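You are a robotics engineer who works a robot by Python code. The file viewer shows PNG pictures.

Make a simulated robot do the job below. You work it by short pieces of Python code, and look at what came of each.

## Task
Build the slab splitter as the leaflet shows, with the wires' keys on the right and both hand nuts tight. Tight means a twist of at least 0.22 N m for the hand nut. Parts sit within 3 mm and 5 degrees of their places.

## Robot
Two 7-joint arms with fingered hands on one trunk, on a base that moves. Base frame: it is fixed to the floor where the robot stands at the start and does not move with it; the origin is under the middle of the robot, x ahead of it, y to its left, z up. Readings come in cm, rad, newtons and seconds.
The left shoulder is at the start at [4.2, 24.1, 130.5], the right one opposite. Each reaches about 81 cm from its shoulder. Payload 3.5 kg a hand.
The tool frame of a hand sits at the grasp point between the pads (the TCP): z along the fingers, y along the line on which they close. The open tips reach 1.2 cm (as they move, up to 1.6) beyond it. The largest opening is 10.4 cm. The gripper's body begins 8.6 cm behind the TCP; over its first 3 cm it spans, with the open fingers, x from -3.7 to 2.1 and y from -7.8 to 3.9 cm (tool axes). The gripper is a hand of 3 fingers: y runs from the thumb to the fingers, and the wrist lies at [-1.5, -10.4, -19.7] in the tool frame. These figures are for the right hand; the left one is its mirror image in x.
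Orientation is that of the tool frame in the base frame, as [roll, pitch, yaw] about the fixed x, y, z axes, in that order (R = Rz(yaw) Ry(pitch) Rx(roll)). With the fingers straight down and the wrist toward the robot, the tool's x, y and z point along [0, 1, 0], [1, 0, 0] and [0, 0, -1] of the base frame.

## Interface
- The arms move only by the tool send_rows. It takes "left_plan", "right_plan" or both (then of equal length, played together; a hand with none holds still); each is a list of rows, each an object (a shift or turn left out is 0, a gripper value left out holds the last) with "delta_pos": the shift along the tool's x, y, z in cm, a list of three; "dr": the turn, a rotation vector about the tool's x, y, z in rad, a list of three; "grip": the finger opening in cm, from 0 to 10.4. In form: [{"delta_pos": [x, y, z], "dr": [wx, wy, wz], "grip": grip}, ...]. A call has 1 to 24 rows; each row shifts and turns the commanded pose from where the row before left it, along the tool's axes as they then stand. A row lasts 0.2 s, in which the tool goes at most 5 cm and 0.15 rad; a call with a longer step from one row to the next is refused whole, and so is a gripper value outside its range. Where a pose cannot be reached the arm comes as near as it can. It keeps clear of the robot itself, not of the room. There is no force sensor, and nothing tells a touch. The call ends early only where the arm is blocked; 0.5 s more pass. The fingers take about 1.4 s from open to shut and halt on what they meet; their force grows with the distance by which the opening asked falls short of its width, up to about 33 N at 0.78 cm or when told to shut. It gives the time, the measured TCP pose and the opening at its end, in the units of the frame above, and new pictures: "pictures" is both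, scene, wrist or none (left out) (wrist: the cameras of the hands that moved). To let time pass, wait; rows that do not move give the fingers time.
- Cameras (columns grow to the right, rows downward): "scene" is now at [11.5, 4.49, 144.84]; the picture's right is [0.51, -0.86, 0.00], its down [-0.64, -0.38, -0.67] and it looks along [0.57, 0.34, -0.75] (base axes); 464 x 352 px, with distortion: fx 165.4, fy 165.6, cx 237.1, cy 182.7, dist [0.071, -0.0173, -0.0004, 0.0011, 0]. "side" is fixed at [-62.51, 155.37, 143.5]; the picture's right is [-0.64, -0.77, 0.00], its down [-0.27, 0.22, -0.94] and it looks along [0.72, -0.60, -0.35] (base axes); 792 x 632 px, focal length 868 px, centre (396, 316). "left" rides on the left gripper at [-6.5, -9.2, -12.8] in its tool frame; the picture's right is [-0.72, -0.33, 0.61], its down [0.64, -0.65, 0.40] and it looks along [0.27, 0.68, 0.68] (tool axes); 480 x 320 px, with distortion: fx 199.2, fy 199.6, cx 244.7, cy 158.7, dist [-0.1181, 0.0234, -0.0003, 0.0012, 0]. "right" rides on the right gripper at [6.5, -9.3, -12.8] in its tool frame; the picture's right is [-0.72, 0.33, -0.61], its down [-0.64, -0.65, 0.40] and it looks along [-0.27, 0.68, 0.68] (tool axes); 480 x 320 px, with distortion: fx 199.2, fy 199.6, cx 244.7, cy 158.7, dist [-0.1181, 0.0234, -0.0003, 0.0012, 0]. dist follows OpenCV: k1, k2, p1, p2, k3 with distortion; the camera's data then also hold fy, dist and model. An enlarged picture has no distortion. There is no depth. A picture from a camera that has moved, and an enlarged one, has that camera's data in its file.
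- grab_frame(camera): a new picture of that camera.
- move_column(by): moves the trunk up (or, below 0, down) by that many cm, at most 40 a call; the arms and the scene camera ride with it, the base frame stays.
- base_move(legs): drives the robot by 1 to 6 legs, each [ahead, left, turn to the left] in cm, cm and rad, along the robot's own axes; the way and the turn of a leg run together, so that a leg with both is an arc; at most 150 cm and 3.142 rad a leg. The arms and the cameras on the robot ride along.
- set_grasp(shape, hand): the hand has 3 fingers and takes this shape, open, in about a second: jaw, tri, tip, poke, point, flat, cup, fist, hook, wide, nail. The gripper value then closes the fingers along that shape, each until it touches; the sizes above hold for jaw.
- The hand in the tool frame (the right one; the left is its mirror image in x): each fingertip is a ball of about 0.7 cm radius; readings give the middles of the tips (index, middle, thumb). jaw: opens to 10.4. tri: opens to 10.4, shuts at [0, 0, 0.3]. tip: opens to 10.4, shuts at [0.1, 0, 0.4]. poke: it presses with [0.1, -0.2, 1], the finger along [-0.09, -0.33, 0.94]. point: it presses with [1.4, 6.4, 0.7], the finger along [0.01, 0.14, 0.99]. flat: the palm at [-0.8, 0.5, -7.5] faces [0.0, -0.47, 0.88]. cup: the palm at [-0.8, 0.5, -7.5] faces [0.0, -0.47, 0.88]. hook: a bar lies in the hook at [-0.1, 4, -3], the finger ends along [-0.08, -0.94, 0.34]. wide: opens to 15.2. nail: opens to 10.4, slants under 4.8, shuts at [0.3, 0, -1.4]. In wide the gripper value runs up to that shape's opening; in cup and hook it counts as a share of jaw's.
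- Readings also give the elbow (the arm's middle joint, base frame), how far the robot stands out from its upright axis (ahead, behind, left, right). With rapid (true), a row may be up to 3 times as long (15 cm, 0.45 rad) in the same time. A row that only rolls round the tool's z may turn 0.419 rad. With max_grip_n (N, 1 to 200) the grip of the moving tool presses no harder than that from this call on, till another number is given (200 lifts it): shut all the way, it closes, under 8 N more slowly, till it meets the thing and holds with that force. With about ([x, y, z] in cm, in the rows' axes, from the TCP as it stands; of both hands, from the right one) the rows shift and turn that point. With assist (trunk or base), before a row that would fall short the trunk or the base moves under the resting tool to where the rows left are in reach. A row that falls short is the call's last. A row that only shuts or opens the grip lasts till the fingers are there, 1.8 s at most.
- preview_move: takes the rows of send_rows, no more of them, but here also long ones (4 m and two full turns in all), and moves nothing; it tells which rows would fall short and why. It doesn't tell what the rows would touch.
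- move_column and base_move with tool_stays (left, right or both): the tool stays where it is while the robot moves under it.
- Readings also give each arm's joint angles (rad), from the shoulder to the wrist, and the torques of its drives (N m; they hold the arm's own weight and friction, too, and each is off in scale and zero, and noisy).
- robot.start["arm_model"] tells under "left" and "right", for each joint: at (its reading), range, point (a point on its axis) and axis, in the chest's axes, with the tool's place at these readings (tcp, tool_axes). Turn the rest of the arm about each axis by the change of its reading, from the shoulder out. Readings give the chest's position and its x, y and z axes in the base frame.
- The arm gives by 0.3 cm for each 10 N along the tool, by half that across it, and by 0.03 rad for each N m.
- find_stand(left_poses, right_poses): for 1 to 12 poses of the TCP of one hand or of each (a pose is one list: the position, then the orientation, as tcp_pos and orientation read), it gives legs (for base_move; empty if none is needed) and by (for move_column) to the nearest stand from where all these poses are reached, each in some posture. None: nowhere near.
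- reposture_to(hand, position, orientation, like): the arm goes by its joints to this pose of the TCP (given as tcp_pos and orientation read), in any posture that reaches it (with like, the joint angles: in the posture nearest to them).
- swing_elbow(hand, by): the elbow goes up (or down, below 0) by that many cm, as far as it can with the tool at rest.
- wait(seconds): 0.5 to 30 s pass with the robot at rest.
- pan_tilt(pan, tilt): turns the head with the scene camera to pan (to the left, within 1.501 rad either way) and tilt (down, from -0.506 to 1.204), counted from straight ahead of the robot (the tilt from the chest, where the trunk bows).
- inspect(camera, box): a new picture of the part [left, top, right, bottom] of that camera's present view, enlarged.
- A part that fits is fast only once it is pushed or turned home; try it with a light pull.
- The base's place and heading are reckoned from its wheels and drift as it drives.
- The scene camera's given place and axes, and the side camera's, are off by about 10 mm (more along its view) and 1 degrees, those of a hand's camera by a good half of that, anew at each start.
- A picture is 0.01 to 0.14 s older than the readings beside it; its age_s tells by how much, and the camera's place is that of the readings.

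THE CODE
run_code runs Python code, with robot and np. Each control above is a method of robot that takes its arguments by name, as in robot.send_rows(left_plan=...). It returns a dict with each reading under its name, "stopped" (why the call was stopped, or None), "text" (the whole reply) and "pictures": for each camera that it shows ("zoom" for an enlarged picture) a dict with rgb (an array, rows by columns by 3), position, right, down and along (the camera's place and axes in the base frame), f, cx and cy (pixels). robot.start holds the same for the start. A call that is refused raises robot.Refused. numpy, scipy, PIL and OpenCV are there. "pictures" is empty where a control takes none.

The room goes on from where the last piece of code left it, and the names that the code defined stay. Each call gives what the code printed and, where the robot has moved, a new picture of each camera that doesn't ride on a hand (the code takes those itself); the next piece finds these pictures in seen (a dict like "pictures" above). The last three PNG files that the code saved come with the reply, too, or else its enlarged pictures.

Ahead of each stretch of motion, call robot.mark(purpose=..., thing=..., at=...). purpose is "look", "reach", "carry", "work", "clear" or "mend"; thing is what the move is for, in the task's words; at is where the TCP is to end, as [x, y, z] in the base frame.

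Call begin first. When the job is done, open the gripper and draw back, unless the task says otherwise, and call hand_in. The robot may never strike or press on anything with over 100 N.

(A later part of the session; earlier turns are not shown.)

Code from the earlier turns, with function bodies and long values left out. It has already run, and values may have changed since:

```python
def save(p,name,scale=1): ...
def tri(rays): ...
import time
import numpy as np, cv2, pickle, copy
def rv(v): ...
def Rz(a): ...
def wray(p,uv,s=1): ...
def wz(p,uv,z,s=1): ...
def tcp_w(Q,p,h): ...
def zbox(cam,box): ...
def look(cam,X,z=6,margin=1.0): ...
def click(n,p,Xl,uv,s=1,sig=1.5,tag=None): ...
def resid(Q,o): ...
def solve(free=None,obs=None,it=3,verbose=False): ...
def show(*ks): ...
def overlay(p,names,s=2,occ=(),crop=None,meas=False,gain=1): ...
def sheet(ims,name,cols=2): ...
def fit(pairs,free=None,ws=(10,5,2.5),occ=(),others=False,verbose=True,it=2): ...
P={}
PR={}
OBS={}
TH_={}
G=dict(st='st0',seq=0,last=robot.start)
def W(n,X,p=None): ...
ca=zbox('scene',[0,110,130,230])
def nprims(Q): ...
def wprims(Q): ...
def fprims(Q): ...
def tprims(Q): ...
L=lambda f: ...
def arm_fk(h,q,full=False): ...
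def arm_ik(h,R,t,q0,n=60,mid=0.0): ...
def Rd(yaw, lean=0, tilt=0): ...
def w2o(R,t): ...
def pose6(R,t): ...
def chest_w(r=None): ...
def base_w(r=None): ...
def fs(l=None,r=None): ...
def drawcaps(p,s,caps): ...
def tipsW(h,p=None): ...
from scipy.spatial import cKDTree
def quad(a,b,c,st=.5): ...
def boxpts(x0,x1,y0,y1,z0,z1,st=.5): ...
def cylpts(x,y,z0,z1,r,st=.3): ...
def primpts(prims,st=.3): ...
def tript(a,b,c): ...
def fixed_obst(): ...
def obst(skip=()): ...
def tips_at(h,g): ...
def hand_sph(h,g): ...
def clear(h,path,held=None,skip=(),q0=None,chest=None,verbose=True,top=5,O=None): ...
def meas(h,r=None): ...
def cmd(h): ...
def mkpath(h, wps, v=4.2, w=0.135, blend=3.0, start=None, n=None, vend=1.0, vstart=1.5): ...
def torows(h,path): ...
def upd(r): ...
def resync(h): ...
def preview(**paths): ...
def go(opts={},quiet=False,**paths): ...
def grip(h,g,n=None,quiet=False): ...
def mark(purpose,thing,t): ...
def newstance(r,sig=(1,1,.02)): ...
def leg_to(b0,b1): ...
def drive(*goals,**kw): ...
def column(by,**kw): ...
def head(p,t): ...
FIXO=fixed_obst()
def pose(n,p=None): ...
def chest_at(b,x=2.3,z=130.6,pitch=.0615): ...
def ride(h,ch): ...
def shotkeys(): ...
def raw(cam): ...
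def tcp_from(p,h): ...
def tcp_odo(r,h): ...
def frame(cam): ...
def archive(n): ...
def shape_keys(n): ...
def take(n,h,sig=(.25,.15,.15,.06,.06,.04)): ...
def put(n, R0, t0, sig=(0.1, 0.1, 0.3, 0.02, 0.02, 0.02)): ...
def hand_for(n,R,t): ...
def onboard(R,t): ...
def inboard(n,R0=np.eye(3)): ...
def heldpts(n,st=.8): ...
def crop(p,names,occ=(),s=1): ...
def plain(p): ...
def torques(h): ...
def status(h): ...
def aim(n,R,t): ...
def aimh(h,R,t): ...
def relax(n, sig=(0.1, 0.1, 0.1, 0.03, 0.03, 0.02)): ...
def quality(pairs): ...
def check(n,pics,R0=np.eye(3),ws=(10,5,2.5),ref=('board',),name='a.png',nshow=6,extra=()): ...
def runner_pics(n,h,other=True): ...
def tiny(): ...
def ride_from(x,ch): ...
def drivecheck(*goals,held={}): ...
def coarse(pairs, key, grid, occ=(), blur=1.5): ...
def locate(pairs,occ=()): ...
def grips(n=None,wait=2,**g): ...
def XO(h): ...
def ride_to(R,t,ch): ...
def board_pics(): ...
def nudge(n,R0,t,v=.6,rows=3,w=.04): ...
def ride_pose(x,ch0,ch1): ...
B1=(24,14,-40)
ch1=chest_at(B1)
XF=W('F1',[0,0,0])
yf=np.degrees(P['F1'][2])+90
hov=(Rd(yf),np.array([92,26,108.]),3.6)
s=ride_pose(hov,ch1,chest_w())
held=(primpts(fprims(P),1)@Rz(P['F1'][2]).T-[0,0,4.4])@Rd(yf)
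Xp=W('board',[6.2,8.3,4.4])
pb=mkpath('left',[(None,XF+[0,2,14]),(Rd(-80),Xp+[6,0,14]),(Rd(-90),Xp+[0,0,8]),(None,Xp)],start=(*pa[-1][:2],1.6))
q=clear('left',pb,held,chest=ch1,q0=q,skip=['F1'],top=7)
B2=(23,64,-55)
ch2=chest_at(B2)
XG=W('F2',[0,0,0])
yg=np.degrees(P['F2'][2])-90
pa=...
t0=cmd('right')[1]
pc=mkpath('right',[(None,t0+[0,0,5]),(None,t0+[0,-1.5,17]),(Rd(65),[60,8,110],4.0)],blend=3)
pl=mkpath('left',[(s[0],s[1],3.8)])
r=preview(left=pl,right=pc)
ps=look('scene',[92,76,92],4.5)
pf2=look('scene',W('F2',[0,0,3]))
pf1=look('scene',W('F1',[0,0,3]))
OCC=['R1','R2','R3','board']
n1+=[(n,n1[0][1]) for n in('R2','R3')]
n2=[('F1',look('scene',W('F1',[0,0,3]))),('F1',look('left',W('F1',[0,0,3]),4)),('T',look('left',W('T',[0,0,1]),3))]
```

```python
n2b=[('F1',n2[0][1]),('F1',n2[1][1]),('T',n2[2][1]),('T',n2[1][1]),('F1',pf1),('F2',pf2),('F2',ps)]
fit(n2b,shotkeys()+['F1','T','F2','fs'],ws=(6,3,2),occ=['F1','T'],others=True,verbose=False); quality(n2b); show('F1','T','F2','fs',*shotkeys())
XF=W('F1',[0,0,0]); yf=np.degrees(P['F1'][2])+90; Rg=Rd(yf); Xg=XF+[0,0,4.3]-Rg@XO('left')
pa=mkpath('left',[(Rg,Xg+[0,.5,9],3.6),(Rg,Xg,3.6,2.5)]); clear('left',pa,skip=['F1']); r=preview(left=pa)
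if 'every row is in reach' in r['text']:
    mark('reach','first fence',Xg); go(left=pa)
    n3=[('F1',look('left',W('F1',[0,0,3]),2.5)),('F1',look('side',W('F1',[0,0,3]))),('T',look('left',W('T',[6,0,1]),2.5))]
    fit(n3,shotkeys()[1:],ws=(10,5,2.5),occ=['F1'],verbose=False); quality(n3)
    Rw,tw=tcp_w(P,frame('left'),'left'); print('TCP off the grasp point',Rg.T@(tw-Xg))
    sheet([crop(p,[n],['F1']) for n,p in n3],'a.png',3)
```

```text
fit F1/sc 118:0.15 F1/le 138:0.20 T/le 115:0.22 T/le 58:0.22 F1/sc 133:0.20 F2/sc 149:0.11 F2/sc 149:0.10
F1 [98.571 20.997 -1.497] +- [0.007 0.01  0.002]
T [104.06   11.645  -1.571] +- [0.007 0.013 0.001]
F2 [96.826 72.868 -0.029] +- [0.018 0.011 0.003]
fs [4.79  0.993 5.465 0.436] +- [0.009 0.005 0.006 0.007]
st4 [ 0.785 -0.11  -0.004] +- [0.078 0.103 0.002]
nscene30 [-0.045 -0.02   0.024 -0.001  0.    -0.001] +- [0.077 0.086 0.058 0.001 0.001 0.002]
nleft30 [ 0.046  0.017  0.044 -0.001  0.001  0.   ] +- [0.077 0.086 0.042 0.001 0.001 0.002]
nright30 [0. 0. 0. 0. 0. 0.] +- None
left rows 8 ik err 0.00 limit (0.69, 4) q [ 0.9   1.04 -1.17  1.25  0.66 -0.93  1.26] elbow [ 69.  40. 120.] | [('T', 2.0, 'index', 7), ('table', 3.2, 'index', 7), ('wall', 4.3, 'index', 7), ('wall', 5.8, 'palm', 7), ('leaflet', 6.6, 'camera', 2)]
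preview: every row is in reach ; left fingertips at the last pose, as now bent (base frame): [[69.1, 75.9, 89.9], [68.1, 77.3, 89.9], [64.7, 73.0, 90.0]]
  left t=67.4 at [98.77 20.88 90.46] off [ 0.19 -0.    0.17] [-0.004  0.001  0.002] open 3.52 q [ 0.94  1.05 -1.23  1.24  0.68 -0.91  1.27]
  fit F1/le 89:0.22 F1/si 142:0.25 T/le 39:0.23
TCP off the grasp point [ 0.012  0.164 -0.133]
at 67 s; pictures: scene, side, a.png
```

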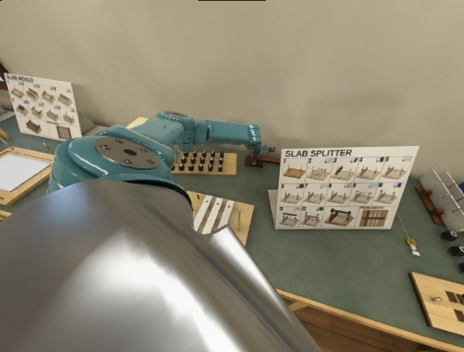

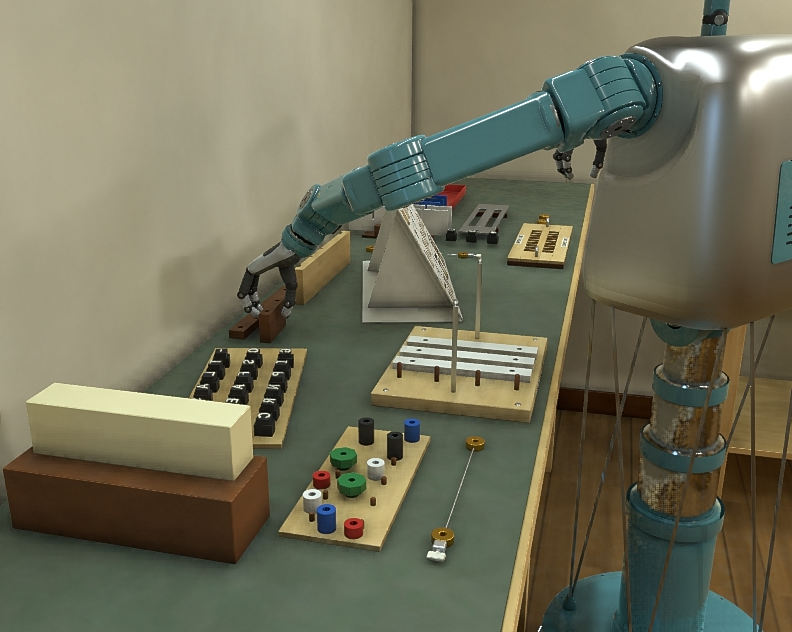

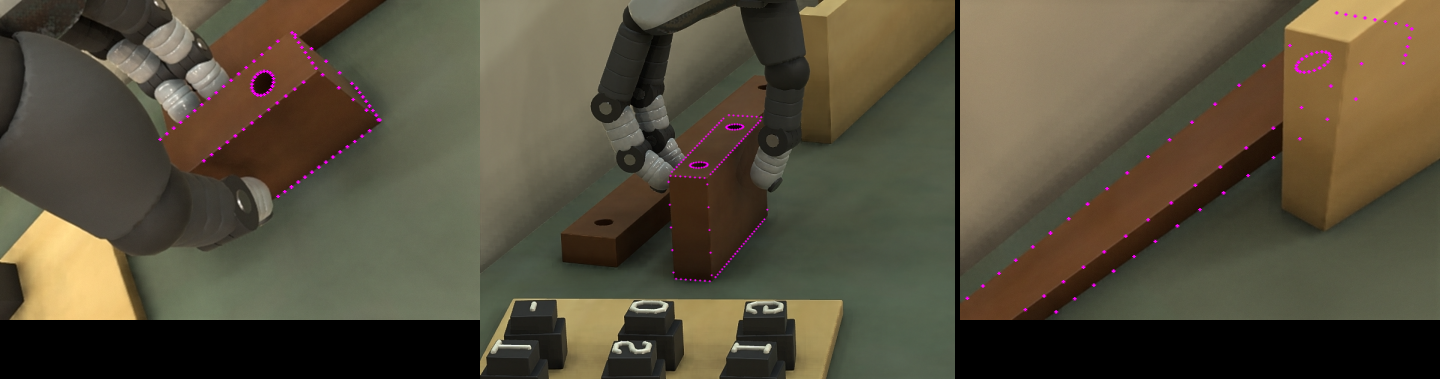

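```python
Rh,th=aimh('left',Rg,Xg); p_=[(Rh,th,2.8)]+[(Rh,th,1.45)]*4
go({'max_grip_n':200},left=p_); print(G['last']['left_fingertips']); take('F1','left')
Rh,th=hand_for('F1',*onboard(Rz(np.pi),[6.2,8.3,3.2])); t0=cmd('left')[1]
pb=mkpath('left',[(None,t0+[0,0,4]),(None,t0+[-3,2,10]),(Rh,th+[5,0,7]),(Rh,th,None,2.5)],blend=2.5); clear('left',pb,heldpts('F1'),top=6); r=preview(left=pb)
def fence_pics(n,h='left'): return [look(h,W(n,[0,0,1]),2.2),look('side',W(n,[0,0,0]))]
if 'every row is in reach' in r['text']:
    mark('carry','first fence',th); go(left=pb); print(G['last']['left_fingertips']); k=TH_['F1']['k']
    pics=fence_pics('F1')+[look('left',W('board',[-4,4,1]),2.2),look('scene',W('F1',[0,0,1]))]
    print(coarse([('F1',p) for p in pics[:2]],k,{0:(.2,3),1:(.3,5),2:(.3,5),3:(.12,9),4:(.09,7),5:(.06,5)},blur=1))
    check('F1',pics[:3],Rz(np.pi),ws=(10,5,2.5),ref=('board','R2','R3'))
```

```text
left t=69.1 at [98.68 20.84 90.07] off [ 0.26 -0.01 -0.1 ] [-0.006 -0.006 -0.005] open 1.64 q [ 0.93  1.05 -1.23  1.25  0.66 -0.9   1.28]
[[-0.6, 1.4, 0.31], [1.09, 1.62, 0.33], [-0.06, -1.58, 0.2]]
left rows 20 ik err 0.00 limit (0.38, 2) q [ 1.55  2.19 -2.11  1.99  2.15 -0.82 -1.55] elbow [ 47.  59. 131.] | [('board', 0.7, 'HELD', 19), ('table', 1.6, 'HELD', 0), ('R2', 2.7, 'HELD', 19), ('T', 2.9, 'HELD', 0), ('T', 3.9, 'index', 0), ('letters', 4.1, 'HELD', 0)]
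preview: every row is in reach ; left fingertips at the last pose, as now bent (base frame): [[30.7, 69.4, 95.1], [32.2, 70.2, 95.1], [29.5, 72.1, 95.1]]
  left t=73.6 at [67.16 39.15 95.51] off [ 0.22 -0.04  0.07] [-0.002 -0.002 -0.001] open 1.67 q [ 1.34  2.12 -2.03  1.98  2.33 -0.7  -1.68]
[[-0.57, 1.39, 0.37], [1.1, 1.49, 0.35], [-0.13, -1.62, 0.31]]
[-0.2  -0.3  -0.15  0.06 -0.03  0.  ]
  fit F1/le 79:0.37 F1/si 48:0.93 F1/le 59:0.51 board/le 144:0.17 board/le 229:0.18 R2/le 14:0.22 R2/le 70:0.13 R3/le 7:0.40 R3/le 76:0.21
  F1 at [6.013 9.057 3.651] deg [ 2.43  0.64 -0.15] | k [-0.229 -0.528 -0.441  0.042 -0.015  0.001] sd [0.008 0.024 0.024]
at 74 s; pictures: scene, side, a.png
```

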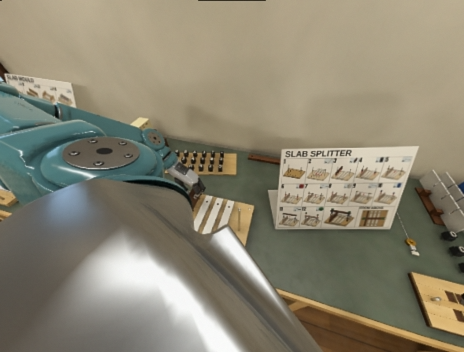

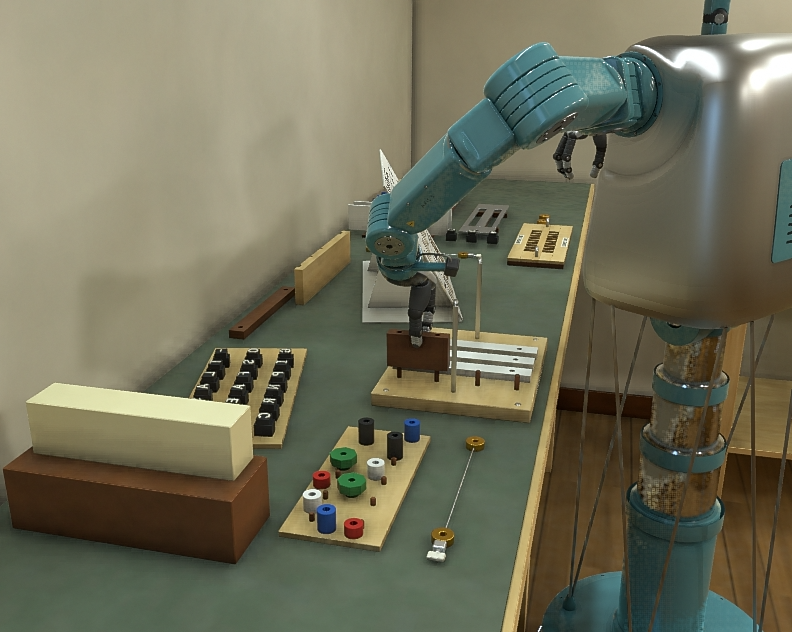

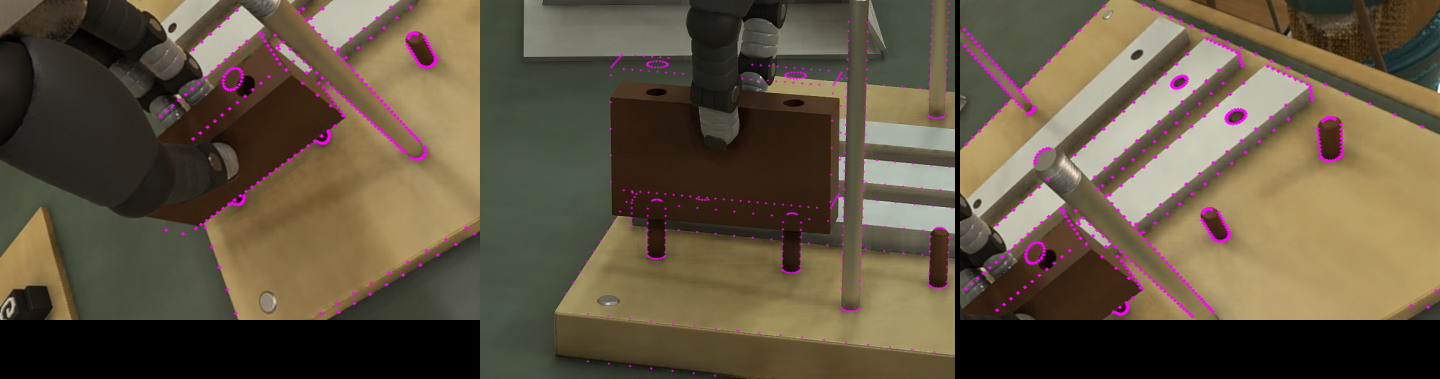

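```python
k=TH_['F1']['k']; P[k][:]=0; PR[k][1][:]=[.5,.8,1,.25,.1,.1]; hl,hw,hh,_=P['fs']
def clicks(n,L,sig=2):
    for key in [x for x in OBS if x[0]==n]: del OBS[key]
    for p,X,uv,s in L: click(n,p,X,uv,s,sig)
    solve([TH_[n].get('k',n)],[o for kk,o in OBS.items() if kk[0]==n],4); print('  click resid',max(np.abs(resid(P,o)).max() for kk,o in OBS.items() if kk[0]==n).round(1))
    for key in [x for x in OBS if x[0]==n]: del OBS[key]
clicks('F1',[(pics[1],[-3,0,hh],(176,91),.6),(pics[1],[3,0,hh],(313,102),.6),(pics[1],[-hl,-hw,0],(131,215),.6),(pics[1],[hl,-hw,0],(351,233),.6),(pics[0],[3,0,hh],(244,85),1),(pics[0],[hl,-hw,0],(345,118),1),(pics[0],[hl,-hw,hh],(293,75),1)])
check('F1',pics,Rz(np.pi),ws=(4,2.5),ref=('board','R2','R3'));
```

```text
click resid 1.8
  fit F1/le 96:0.21 F1/si 140:0.24 F1/le 77:0.24 F1/sc 57:0.41 board/le 143:0.20 board/le 229:0.19 board/sc 32:0.29 R2/le 14:0.20 R2/le 70:0.15 R2/sc 77:0.12 R3/le 19:0.12 R3/le 88:0.19 R3/sc 74:0.20
  F1 at [6.147 8.346 2.202] deg [-0.2   0.72  0.13] | k [-0.084 -0.022  0.993 -0.004 -0.016 -0.004] sd [0.006 0.013 0.017]
at 74 s; pictures: a.png
```

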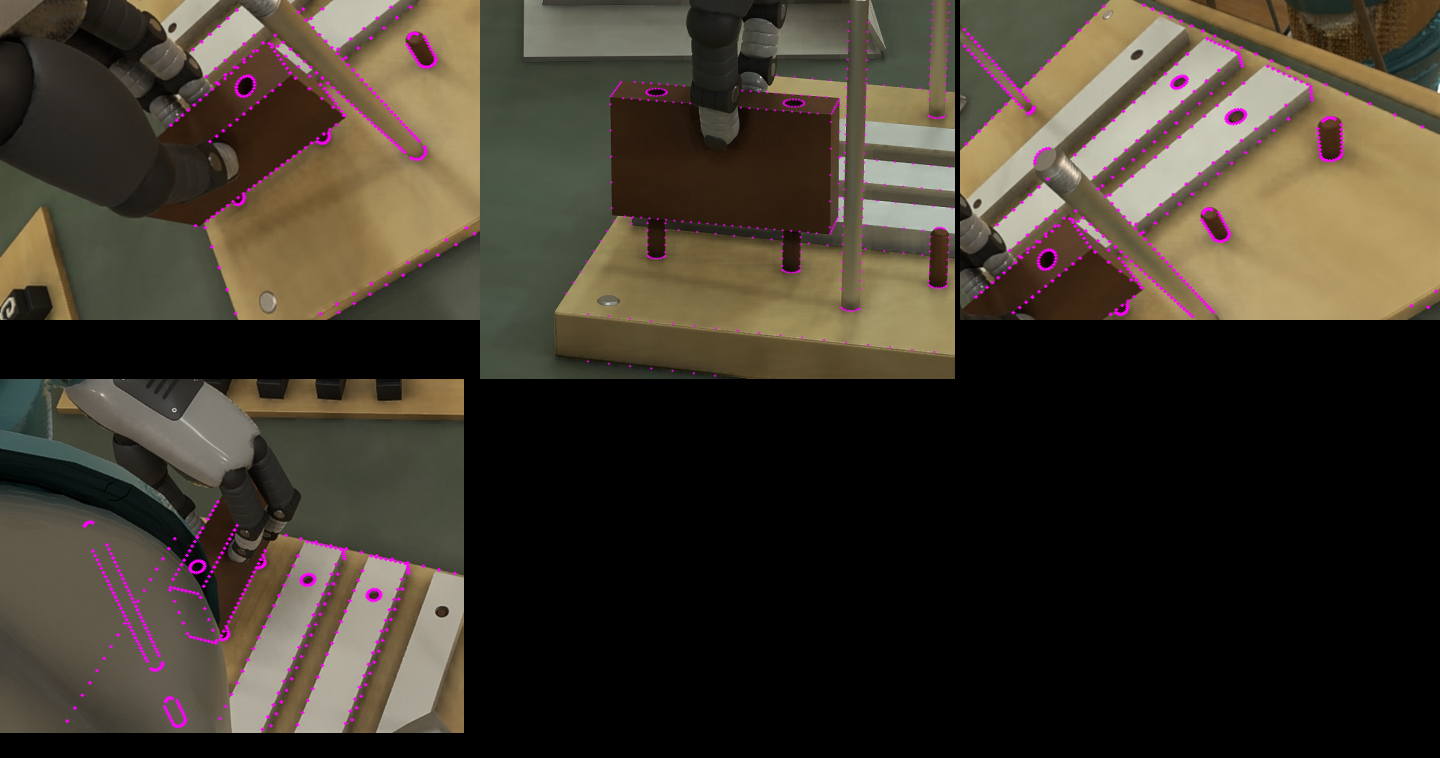

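```python
mark('work','first fence',aim('F1',*onboard(Rz(np.pi),[6.2,8.3,0]))[1])
nudge('F1',Rz(np.pi),[6.2,8.3,-.1],.7,4); status('left'); k=TH_['F1']['k']; PR[k][1][2]=.6
pics=fence_pics('F1')+[look('left',W('board',[-4,4,1]),2.2)]
print(coarse([('F1',p) for p in pics[:2]],k,{2:(1,21)},blur=1))
check('F1',pics,Rz(np.pi),ws=(6,3,2),ref=('board','R2','R3'));
```

```text
left t=74.9 at [66.99 39.05 93.15] off [ 0.06 -0.08  0.01] [-0.005 -0.001  0.003] open 1.65 q [ 1.39  2.08 -2.13  1.94  2.34 -0.65 -1.73]
[-0.1]
  fit F1/le 97:0.18 F1/si 140:0.19 F1/le 67:0.24 board/le 120:0.21 board/le 199:0.18 R2/le 11:0.22 R2/le 73:0.19 R3/le 13:0.30 R3/le 83:0.22
  F1 at [6.146 8.294 0.035] deg [ 0.27 -0.05 -0.41] | k [-0.003 -0.011 -0.07   0.007  0.003  0.011] sd [0.006 0.016 0.016]
at 75 s; pictures: scene, side, a.png
```

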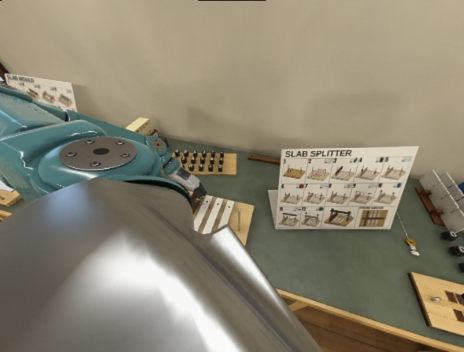

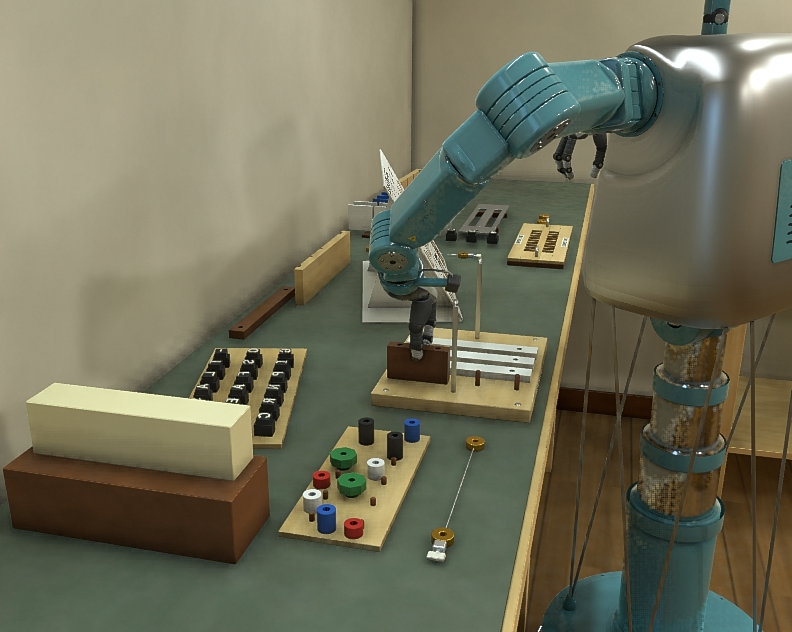

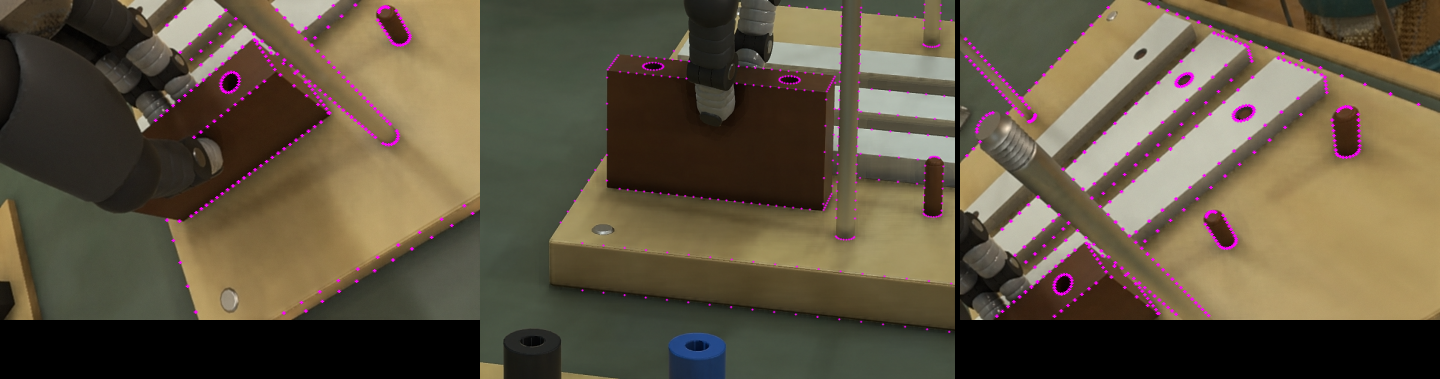

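```python
for a,b in [((75,213),(184,287)),((202,48),(429,61)),((12,212),(75,287)),((124,280),(280,372)),((246,97),(521,138)),((173,332),(377,473))]: print(tri([wray(ps,a),wray(ca,b,2.5)]))
tz=P['tab'][0]
sp=[tri([wray(ps,a),wray(ca,b,2.5)])[0] for a,b in [((75,213),(184,287)),((202,48),(429,61)),((124,280),(280,372)),((246,97),(521,138))]]
FIXO['soap']=cKDTree(np.vstack([boxpts(sp[2][0],sp[3][0],min(sp[2][1],sp[3][1]),88.3,tz,sp[2][2],.3),boxpts(sp[0][0],sp[1][0],min(sp[0][1],sp[1][1]),86.5,sp[2][2],sp[0][2],.3)]))
XG=W('F2',[0,0,0]); yg=np.degrees(P['F2'][2])-90; O=obst(['F2'])
def Rd2(yaw,lean,tilt): return Rd(yaw,0,tilt)@rv([-np.radians(lean),0,0])
q0=[0.8,1.4,-1.3,1.3,2.0,-0.6,-1.3]
for B2 in [(23,62,-55)]:
  for ln,tl,dz in [(-15,10,4.6),(-20,10,4.6),(-20,15,4.6),(-25,15,4.6),(-18,0,4.6)]:
    Rg=Rd2(yg,ln,tl); print(B2,ln,tl,end=' '); clear('left',[(Rg,XG+[0,0,dz],3.0)],chest=chest_at(B2),q0=q0,O=O,top=3)
for ln in (10,15):
    Rg=Rd2(yg+180,ln,0); clear('left',[(Rg,XG+[0,0,4.6],3.0)],chest=chest_at((23,48,-50)),q0=[.9,1,-1.2,1.2,.6,-.9,2.6],O=O,top=3)
tiny()
```

```text
(array([79.023, 80.233, 99.369]), [0.01, 0.01])
(array([102.967,  78.888, 100.602]), [0.03, 0.03])
(array([ 77.795,  84.086, 100.597]), [0.05, 0.05])
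(array([74.817, 75.723, 95.786]), [0.41, 0.41])
(array([104.343,  78.123,  93.678]), [0.02, 0.02])
(array([75.823, 77.26 , 86.807]), [0.04, 0.04])
(23, 62, -55) -15 10 left rows 1 ik err 0.00 limit (0.63, 5) q [ 0.68  1.47 -1.22  1.05  2.24 -0.74 -1.45] elbow [ 72.  86. 126.] | [('soap', -1.2, 'thumb', 0), ('letters', 2.7, 'index', 0), ('table', 2.8, 'index', 0)]
(23, 62, -55) -20 10 left rows 1 ik err 0.00 limit (0.82, 5) q [ 0.76  1.46 -1.27  1.08  2.04 -0.76 -1.28] elbow [ 72.  86. 126.] | [('soap', -0.9, 'thumb', 0), ('letters', 2.4, 'index', 0), ('table', 2.6, 'index', 0)]
(23, 62, -55) -20 15 left rows 1 ik err 0.00 limit (0.89, 5) q [ 0.75  1.51 -1.31  1.21  1.98 -0.61 -1.2 ] elbow [ 72.  87. 127.] | [('soap', -0.9, 'thumb', 0), ('letters', 2.4, 'index', 0), ('table', 2.6, 'index', 0)]
(23, 62, -55) -25 15 left rows 1 ik err 0.00 limit (1.07, 2) q [ 0.81  1.49 -1.34  1.23  1.76 -0.67 -1.01] elbow [ 72.  86. 127.] | [('soap', -0.5, 'thumb', 0), ('letters', 2.0, 'index', 0), ('table', 2.4, 'index', 0)]
(23, 62, -55) -18 0 left rows 1 ik err 0.00 limit (0.68, 4) q [ 0.82  1.29 -1.18  0.71  2.1  -1.09 -1.45] elbow [ 73.  82. 123.] | [('soap', -1.0, 'thumb', 0), ('letters', 2.5, 'middle', 0), ('table', 2.8, 'index', 0)]
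left rows 1 ik err 0.00 limit (0.47, 6) q [ 0.89  1.15 -1.29  0.83  0.92 -1.54  2.23] elbow [ 72.  68. 121.] | [('soap', -0.7, 'index', 0), ('soap', 1.7, 'palm', 0), ('wall', 2.9, 'camera', 0)]
left rows 1 ik err 0.00 limit (0.43, 6) q [ 0.91  1.09 -1.31  0.77  0.85 -1.58  2.24] elbow [ 72.  67. 120.] | [('soap', -0.9, 'index', 0), ('soap', 2.2, 'palm', 0), ('letters', 3.0, 'thumb', 0)]
at 75 s; pictures: a.png
```

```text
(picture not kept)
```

```python
sz=zbox('side',[0,350,300,590]); save(sz,'a.png',1)
print('bottom',wz(ps,(173,332),tz),wz(ps,(72,331),tz))
```

```text
bottom [76.429 78.01  85.999] [76.577 87.912 85.999]
at 75 s; pictures: a.png
```

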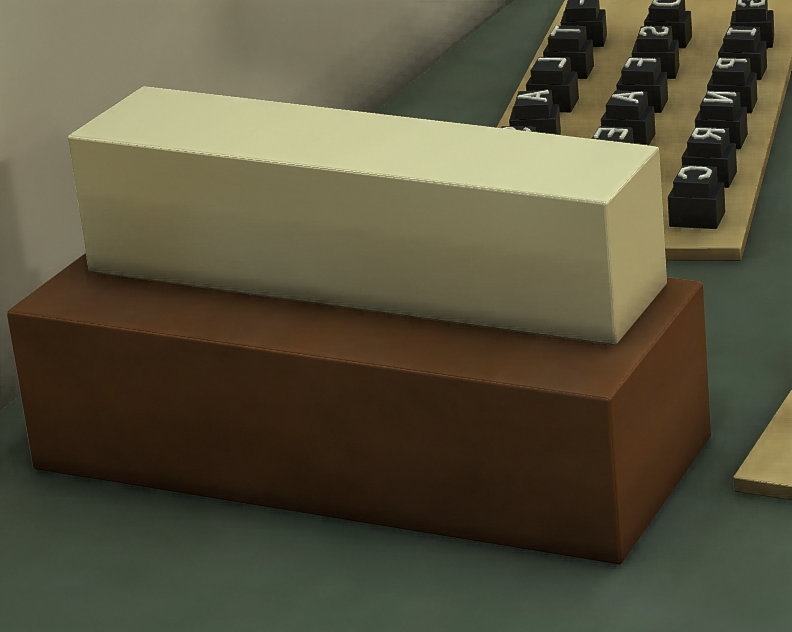

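```python
sp=[tri([wray(ps,a),wray(sz,b)]) for a,b in [((75,213),(659,147)),((202,48),(143,86)),((124,280),(702,281)),((173,332),(711,436))]]; print(sp)
sp=[x[0] for x in sp]
FIXO['soap']=cKDTree(np.vstack([boxpts(sp[2][0],104.2,sp[2][1],88.1,tz,sp[2][2],.3),boxpts(sp[0][0],sp[1][0],min(sp[0][1],sp[1][1]),84.3,sp[2][2],sp[0][2],.3)])); O=obst(['F2'])
B2=(23,62,-55)
for ln,tl,dz in [(-10,10,4.4),(-15,10,4.4),(-20,10,4.4),(-20,15,4.4),(-25,15,4.4)]:
    Rg=Rd2(yg,ln,tl); print(ln,tl,end=' '); clear('left',[(Rg,XG+[0,0,dz],3.0)],chest=chest_at(B2),q0=q0,O=O,top=3)
Xp=W('board',[-6.2,8.3,4.4]); Rg=Rd2(-90,-18,12)
for b in [B2,(18,48,0),(18,45,-10)]: clear('left',[(Rg,Xp,3.0)],chest=chest_at(b),q0=[1,1.2,-1.2,1.8,1.8,-1,-1],O=O,top=3)
tiny()
```

```text
[(array([ 77.712,  78.714, 100.619]), [0.02, 0.02]), (array([102.818,  78.753, 100.703]), [0.02, 0.02]), (array([76.313, 77.98 , 93.873]), [0.1, 0.1]), (array([76.373, 77.962, 86.044]), [0.02, 0.02])]
-10 10 left rows 1 ik err 0.00 limit (0.41, 5) q [ 0.6   1.47 -1.18  1.    2.45 -0.75 -1.64] elbow [ 72.  86. 126.] | [('soap', 0.7, 'thumb', 0), ('soap', 1.0, 'palm', 0), ('letters', 2.8, 'index', 0)]
-15 10 left rows 1 ik err 0.00 limit (0.62, 5) q [ 0.68  1.47 -1.22  1.05  2.24 -0.74 -1.46] elbow [ 72.  86. 126.] | [('soap', 1.2, 'thumb', 0), ('soap', 1.9, 'camera', 0), ('letters', 2.6, 'index', 0)]
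-20 10 left rows 1 ik err 0.00 limit (0.82, 5) q [ 0.76  1.45 -1.27  1.08  2.04 -0.76 -1.28] elbow [ 72.  85. 126.] | [('soap', 1.6, 'thumb', 0), ('letters', 2.3, 'index', 0), ('soap', 2.4, 'camera', 0)]
-20 15 left rows 1 ik err 0.00 limit (0.88, 5) q [ 0.74  1.51 -1.31  1.21  1.98 -0.61 -1.2 ] elbow [ 72.  87. 127.] | [('soap', 1.6, 'thumb', 0), ('soap', 1.6, 'camera', 0), ('letters', 2.2, 'index', 0)]
-25 15 left rows 1 ik err 0.00 limit (1.08, 2) q [ 0.81  1.49 -1.34  1.22  1.77 -0.67 -1.01] elbow [ 72.  86. 127.] | [('letters', 1.8, 'index', 0), ('soap', 1.9, 'thumb', 0), ('table', 2.2, 'index', 0)]
left rows 1 ik err 0.00 limit (0.41, 4) q [ 0.96  0.64 -1.41  2.1   0.61 -1.53  0.76] elbow [ 70.  64. 115.] | [('R2', 1.5, 'index', 0), ('board', 1.8, 'middle', 0), ('R3', 4.1, 'index', 0)]
left rows 1 ik err 0.00 limit (0.46, 2) q [ 1.1   0.06 -1.53  1.62  0.84 -1.26 -0.03] elbow [ 48.  71. 115.] | [('R2', 1.5, 'index', 0), ('board', 1.8, 'middle', 0), ('R3', 4.1, 'index', 0)]
left rows 1 ik err 0.00 limit (0.63, 4) q [ 1.06  0.35 -1.5   1.88  0.78 -1.3   0.1 ] elbow [ 52.  71. 115.] | [('R2', 1.5, 'index', 0), ('board', 1.8, 'middle', 0), ('R3', 4.1, 'index', 0)]
at 75 s; pictures: a.png
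```

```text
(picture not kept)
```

```python
Rg=Rd2(yg,-15,10); hov=(Rg,np.array([91,68,108.]),3.2); s=ride_pose(hov,chest_at(B2),chest_w()); t0=cmd('left')[1]
mark('clear','first fence',s[1]); grip('left',3.2); put('F1',Rz(np.pi),[6.2,8.3,0])
pc=mkpath('left',[(None,t0+[.5,0,5]),(None,t0+[4,0,12]),s],blend=3); clear('left',pc); r=preview(left=pc)
if 'every row is in reach' in r['text']:
    go(left=pc); drivecheck((21,38,-47),B2); mark('reach','second fence',hov[1]); drive((21,38,-47),B2); head(.55,.9)
    OCC+=['F1']; n1=board_pics(); n1+=[(n,n1[0][1]) for n in('R2','R3','F1')]; locate(n1,occ=OCC)
    n2=[('F2',look('left',W('F2',[0,0,3]),3))]
    sheet([crop(n1[0][1],['board','F1'],OCC)]+[crop(p,[n]) for n,p in n2]+[plain(frame('left'))],'a.png',3)
```

```text
grip left 3.13 [[-0.6, 2.21, 0.34], [1.1, 2.37, 0.37], [-0.05, -2.46, 0.25]] None
left rows 9 ik err 0.00 limit (0.36, 2) q [ 1.32  1.77 -1.35  1.65  1.78 -1.09 -0.84] elbow [ 60.  54. 133.] | [('F1', 0.7, 'thumb', 0), ('board', 4.0, 'middle', 0), ('board', 4.3, 'palm', 0), ('R2', 4.3, 'index', 0), ('R3', 6.4, 'middle', 0)]
preview: every row is in reach ; left fingertips at the last pose, as now bent (base frame): [[49.7, 80.1, 107.4], [50.7, 81.4, 107.7], [46.4, 83.3, 108.8]]
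  left t=78.4 at [ 88.02  37.25 108.63] off [ 0.08 -0.17  0.08] [-0.007  0.002 -0.003] open 3.19 q [ 1.05  1.78 -1.14  1.64  1.85 -1.03 -0.86]
max a 24.2 [((53, 68), 4.1), (('left', 'soap'), 11.0), ((53, -12), 12.6), (('left', 'wall'), 14.9), (('left', 'F2'), 16.6)]
base [23.452 61.044 -0.954] None []
  fit board/sc 301:0.18 board/sc 264:0.15 R2/sc 143:0.13 R3/sc 151:0.14 F1/sc 139:0.28
  moved by [ 0.2    0.6   -0.006] base [23.485 61.557 -0.957]
at 83 s; pictures: scene, side, a.png
```

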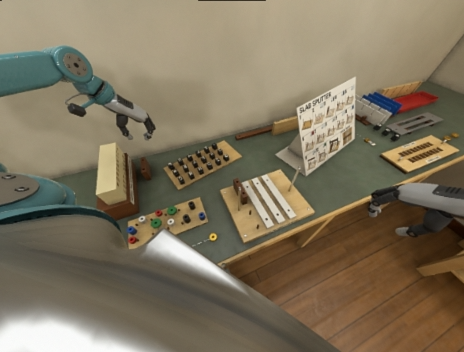

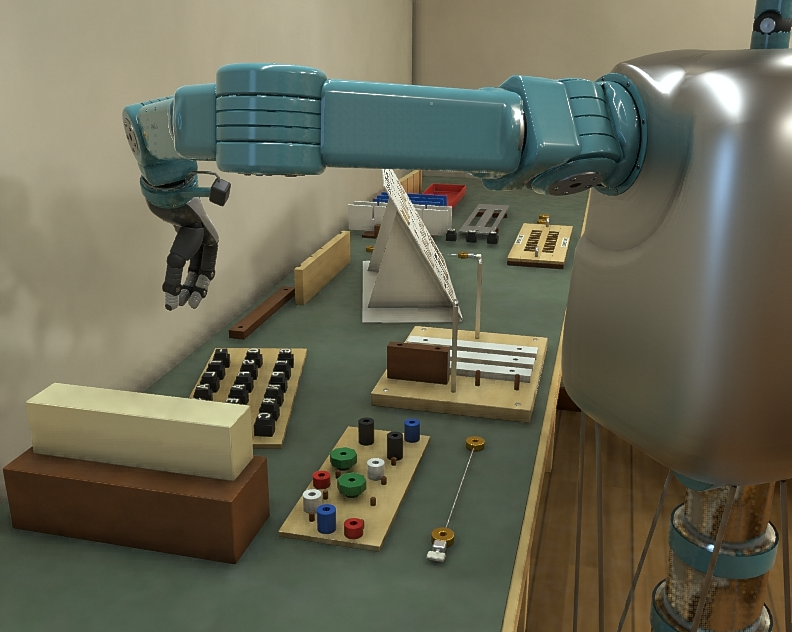

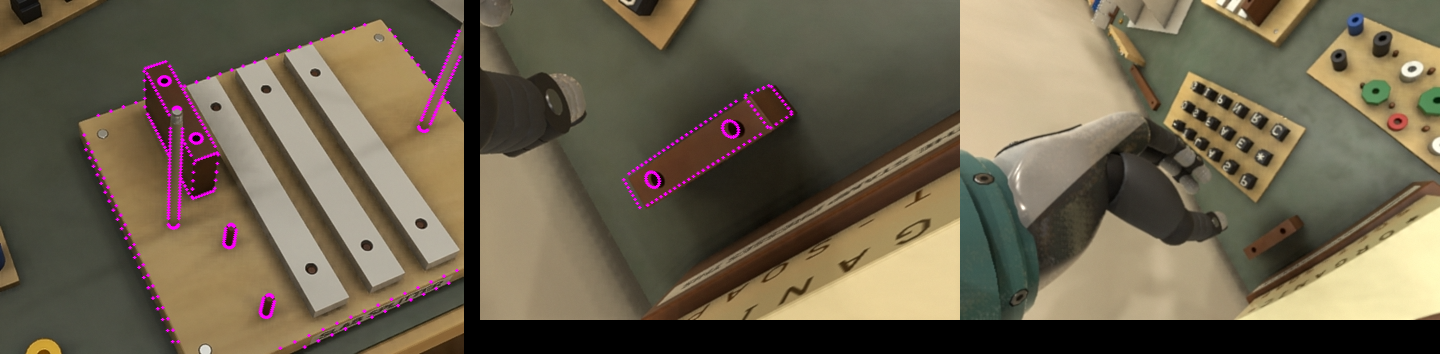

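```python
n2.append(('F2',look('scene',W('F2',[0,0,3])))); fit(n2,shotkeys()[1:],ws=(6,3,2),verbose=False); quality(n2); show(*shotkeys())
XG=W('F2',[0,0,0]); Xg=XG+[0,-.1,4.1]-Rg@XO('left')
pa=mkpath('left',[(Rg,Xg+[-1,-1,8],3.1),(Rg,Xg+[0,0,3],3.1,2.5),(Rg,Xg,3.1,2)],blend=2); clear('left',pa,skip=['F2']); r=preview(left=pa)
if 'every row is in reach' in r['text']:
    mark('reach','second fence',Xg); go(left=pa)
    n3=[('F2',look('left',W('F2',[0,0,3]),2.5)),('F2',look('scene',W('F2',[0,0,3])))]
    fit(n3,shotkeys()[1:],ws=(10,5,2.5),verbose=False); quality(n3)
    Rw,tw=tcp_w(P,frame('left'),'left'); print('TCP off the grasp point',tw-Xg,'tips',tipsW('left')-XG)
    sheet([crop(p,[n]) for n,p in n3],'a.png',3)
```

```text
fit F2/le 122:0.15 F2/sc 151:0.17
st5 [ 0.993  0.384 -0.006] +- [0.123 0.121 0.003]
nscene38 [ 0.015 -0.021  0.015  0.    -0.001 -0.001] +- [0.091 0.088 0.093 0.002 0.001 0.002]
nleft38 [ 0.149 -0.096  0.059 -0.002 -0.003 -0.   ] +- [0.063 0.063 0.072 0.002 0.002 0.002]
nright38 [0. 0. 0. 0. 0. 0.] +- None
left rows 8 ik err 0.00 limit (0.6, 5) q [ 0.72  1.46 -1.29  1.05  2.26 -0.72 -1.47] elbow [ 72.  86. 126.] | [('soap', 1.1, 'thumb', 7), ('soap', 1.6, 'camera', 7), ('letters', 2.3, 'index', 7), ('table', 2.3, 'index', 7), ('letters', 6.5, 'palm', 7)]
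preview: every row is in reach ; left fingertips at the last pose, as now bent (base frame): [[35.5, 113.2, 89.1], [36.8, 114.1, 89.4], [33.2, 117.1, 90.5]]
  left t=85.5 at [96.7  72.86 90.1 ] off [-0.01  0.09  0.02] [ 0.     0.    -0.002] open 3.19 q [ 0.83  1.46 -1.43  1.05  2.3  -0.71 -1.49]
  fit F2/le 87:0.23 F2/sc 134:0.16
TCP off the grasp point [ 0.076 -0.062  0.103] tips [[-0.507 -2.236  3.125]
 [ 1.142 -2.39   3.421]
 [-0.086  2.285  4.559]]
at 85 s; pictures: scene, side, a.png
```

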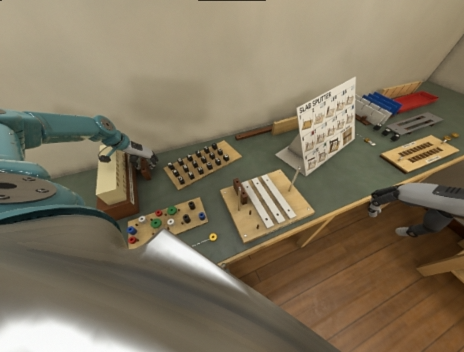

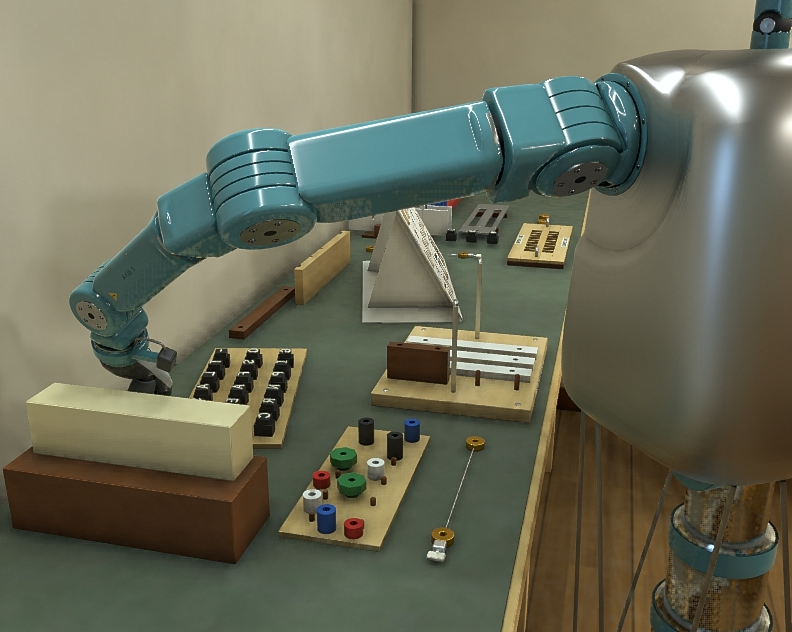

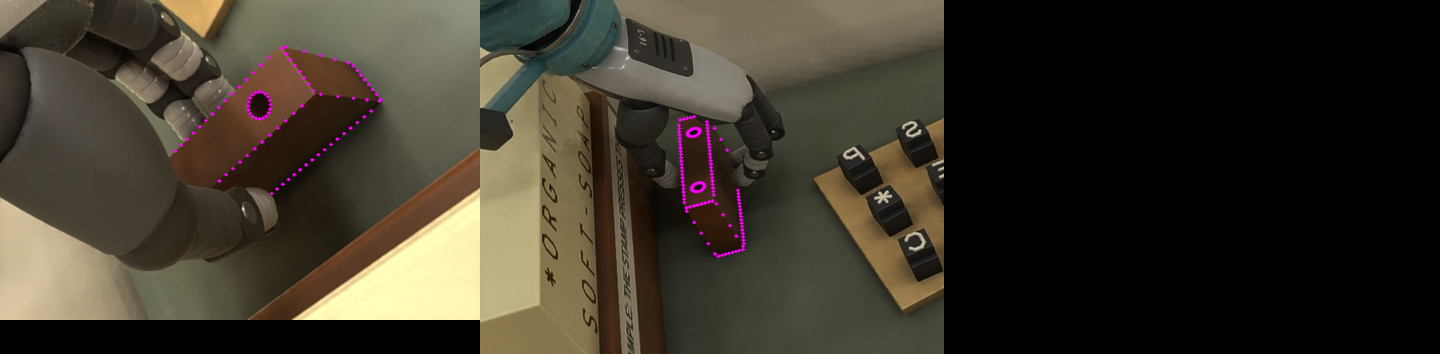

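```python
grips(15,wait=3,left=0); take('F2','left',(.3,.4,.4,.25,.1,.08)); k=TH_['F2']['k']
pics=[look('left',W('F2',[0,0,3]),2.5),look('scene',W('F2',[0,0,3]))]
print(coarse([('F2',p) for p in pics],k,{1:(.3,7),2:(.3,5),3:(.3,21),4:(.06,5),5:(.06,5)},blur=1)); fit([('F2',p) for p in pics],[k],ws=(8,4,2.5),verbose=False); quality([('F2',p) for p in pics]); show(k)
sheet([crop(p,['F2']) for p in pics],'a.png',3)
Rh,th=hand_for('F2',*onboard(np.eye(3),[-6.2,8.3,4.6])); t0=cmd('left')[1]
pb=mkpath('left',[(None,t0+[0,-.7,4]),(None,t0+[-4,-5,12]),(Rh,[70,52,109]),(Rh,th+[-1,1,12]),(Rh,th,None,2.5)],blend=2.5); clear('left',pb,heldpts('F2'),top=6); r=preview(left=pb)
```

```text
grip left 1.7 [[-0.58, 1.53, 0.36], [1.11, 1.51, 0.45], [0.08, -1.49, 0.33]] None
[ 0.    0.    0.09  0.   -0.03]
  fit F2/le 91:0.43 F2/sc 136:0.35
F2_h43 [-0.027  0.029  0.058  0.101 -0.012 -0.035] +- [0.01  0.01  0.019 0.003 0.003 0.003]
left rows 21 ik err 0.04 limit (0.02, 4) q [ 1.16  0.76 -1.57  2.27  0.62 -1.37  0.88] elbow [ 73.  66. 120.] | [('table', 1.4, 'HELD', 0), ('board', 1.9, 'HELD', 14), ('F1', 2.8, 'HELD', 20), ('soap', 2.9, 'thumb', 0), ('soap', 3.1, 'palm', 0), ('R2', 3.9, 'HELD', 20)]
preview: every row is in reach ; left fingertips at the last pose, as now bent (base frame): [[21.0, 61.8, 96.4], [22.4, 62.8, 96.6], [19.7, 64.5, 97.0]]
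at 87 s; pictures: scene, side, a.png
```

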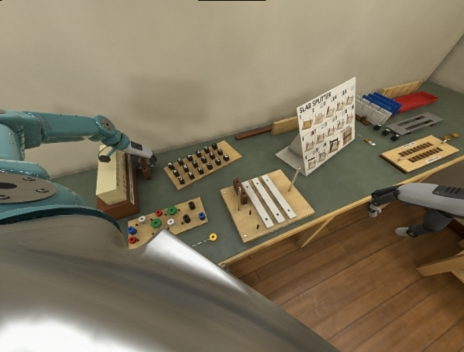

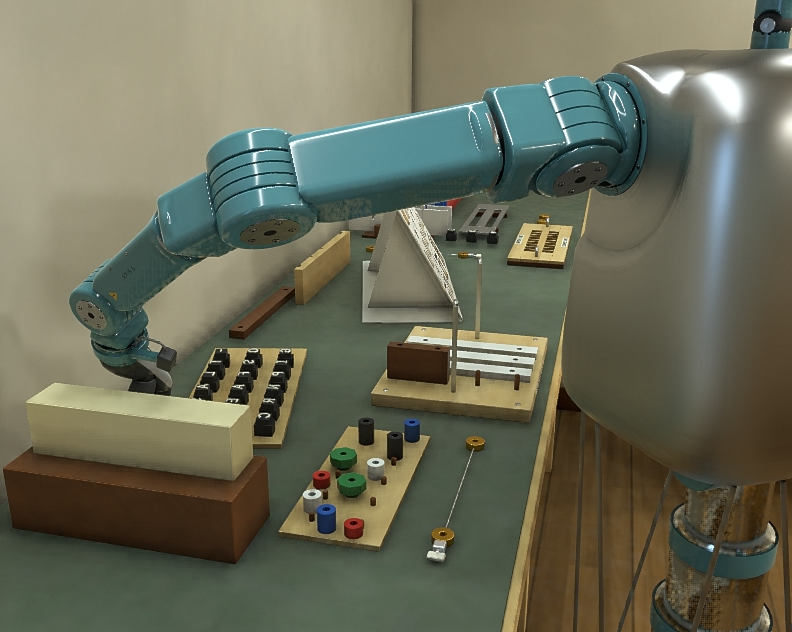

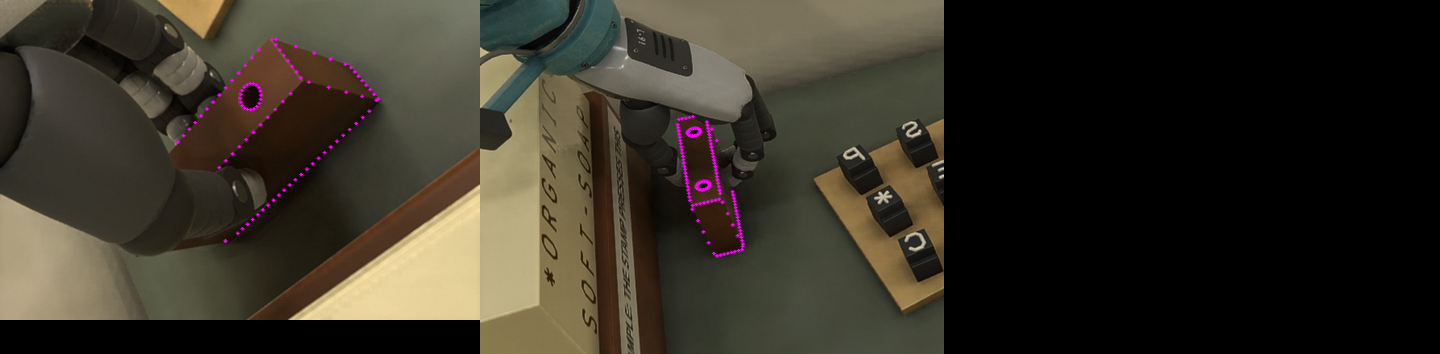

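```python
pb=mkpath('left',[(None,t0+[0,-.7,4]),(None,t0+[-4,-6,11]),(Rh,[76,38,102]),(Rh,[64,34.5,102]),(Rh,th+[0,-1.5,3.5]),(Rh,th,None,2.5)],blend=2.5); clear('left',pb,heldpts('F2'),top=6); r=preview(left=pb)
if 'every row is in reach' in r['text']:
    mark('carry','second fence',th); go(left=pb); relax('F2',(.3,.4,.5,.15,.1,.08)); k=TH_['F2']['k']
    pics=fence_pics('F2')+[look('scene',W('F2',[0,0,0]),5),look('right',W('F2',[0,0,0]),5)]
    print(coarse([('F2',p) for p in pics[:3]],k,{0:(.2,3),1:(.3,5),2:(.6,7),3:(.15,11),4:(.06,5),5:(.06,5)},blur=1))
    check('F2',pics[:3],ws=(8,4,2.5),ref=('board','R2','R3','F1'))
```

```text
left rows 20 ik err 0.00 limit (0.24, 4) q [ 1.04  0.75 -1.44  2.27  0.6  -1.42  0.8 ] elbow [ 72.  67. 118.] | [('table', 1.3, 'HELD', 0), ('board', 2.1, 'HELD', 19), ('soap', 2.8, 'thumb', 0), ('F1', 2.8, 'HELD', 18), ('soap', 3.1, 'palm', 0), ('R2', 3.9, 'HELD', 19)]
preview: every row is in reach ; left fingertips at the last pose, as now bent (base frame): [[21.0, 61.8, 96.5], [22.4, 62.8, 96.7], [19.7, 64.5, 97.1]]
  left t=91.4 at [54.53 39.35 97.03] off [-0.07  0.03  0.04] [-0.001  0.001  0.002] open 1.7 q [ 1.02  0.76 -1.42  2.28  0.6  -1.43  0.79]
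[-0.2  -0.15 -0.2   0.03  0.    0.  ]
  fit F2/le 96:0.24 F2/si 140:0.18 F2/sc 83:0.19 board/le 149:0.23 board/sc 209:0.17 R2/le 32:0.27 R2/sc 45:0.15 R3/le 44:0.23 R3/sc 66:0.12 F1/le 78:0.27 F1/sc 13:0.30
  F2 at [-6.315  8.505  4.773] deg [1.89 0.03 0.67] | k [-0.113 -0.11  -0.106  0.035 -0.003 -0.003] sd [0.009 0.018 0.02 ]
at 91 s; pictures: scene, side, a.png
```

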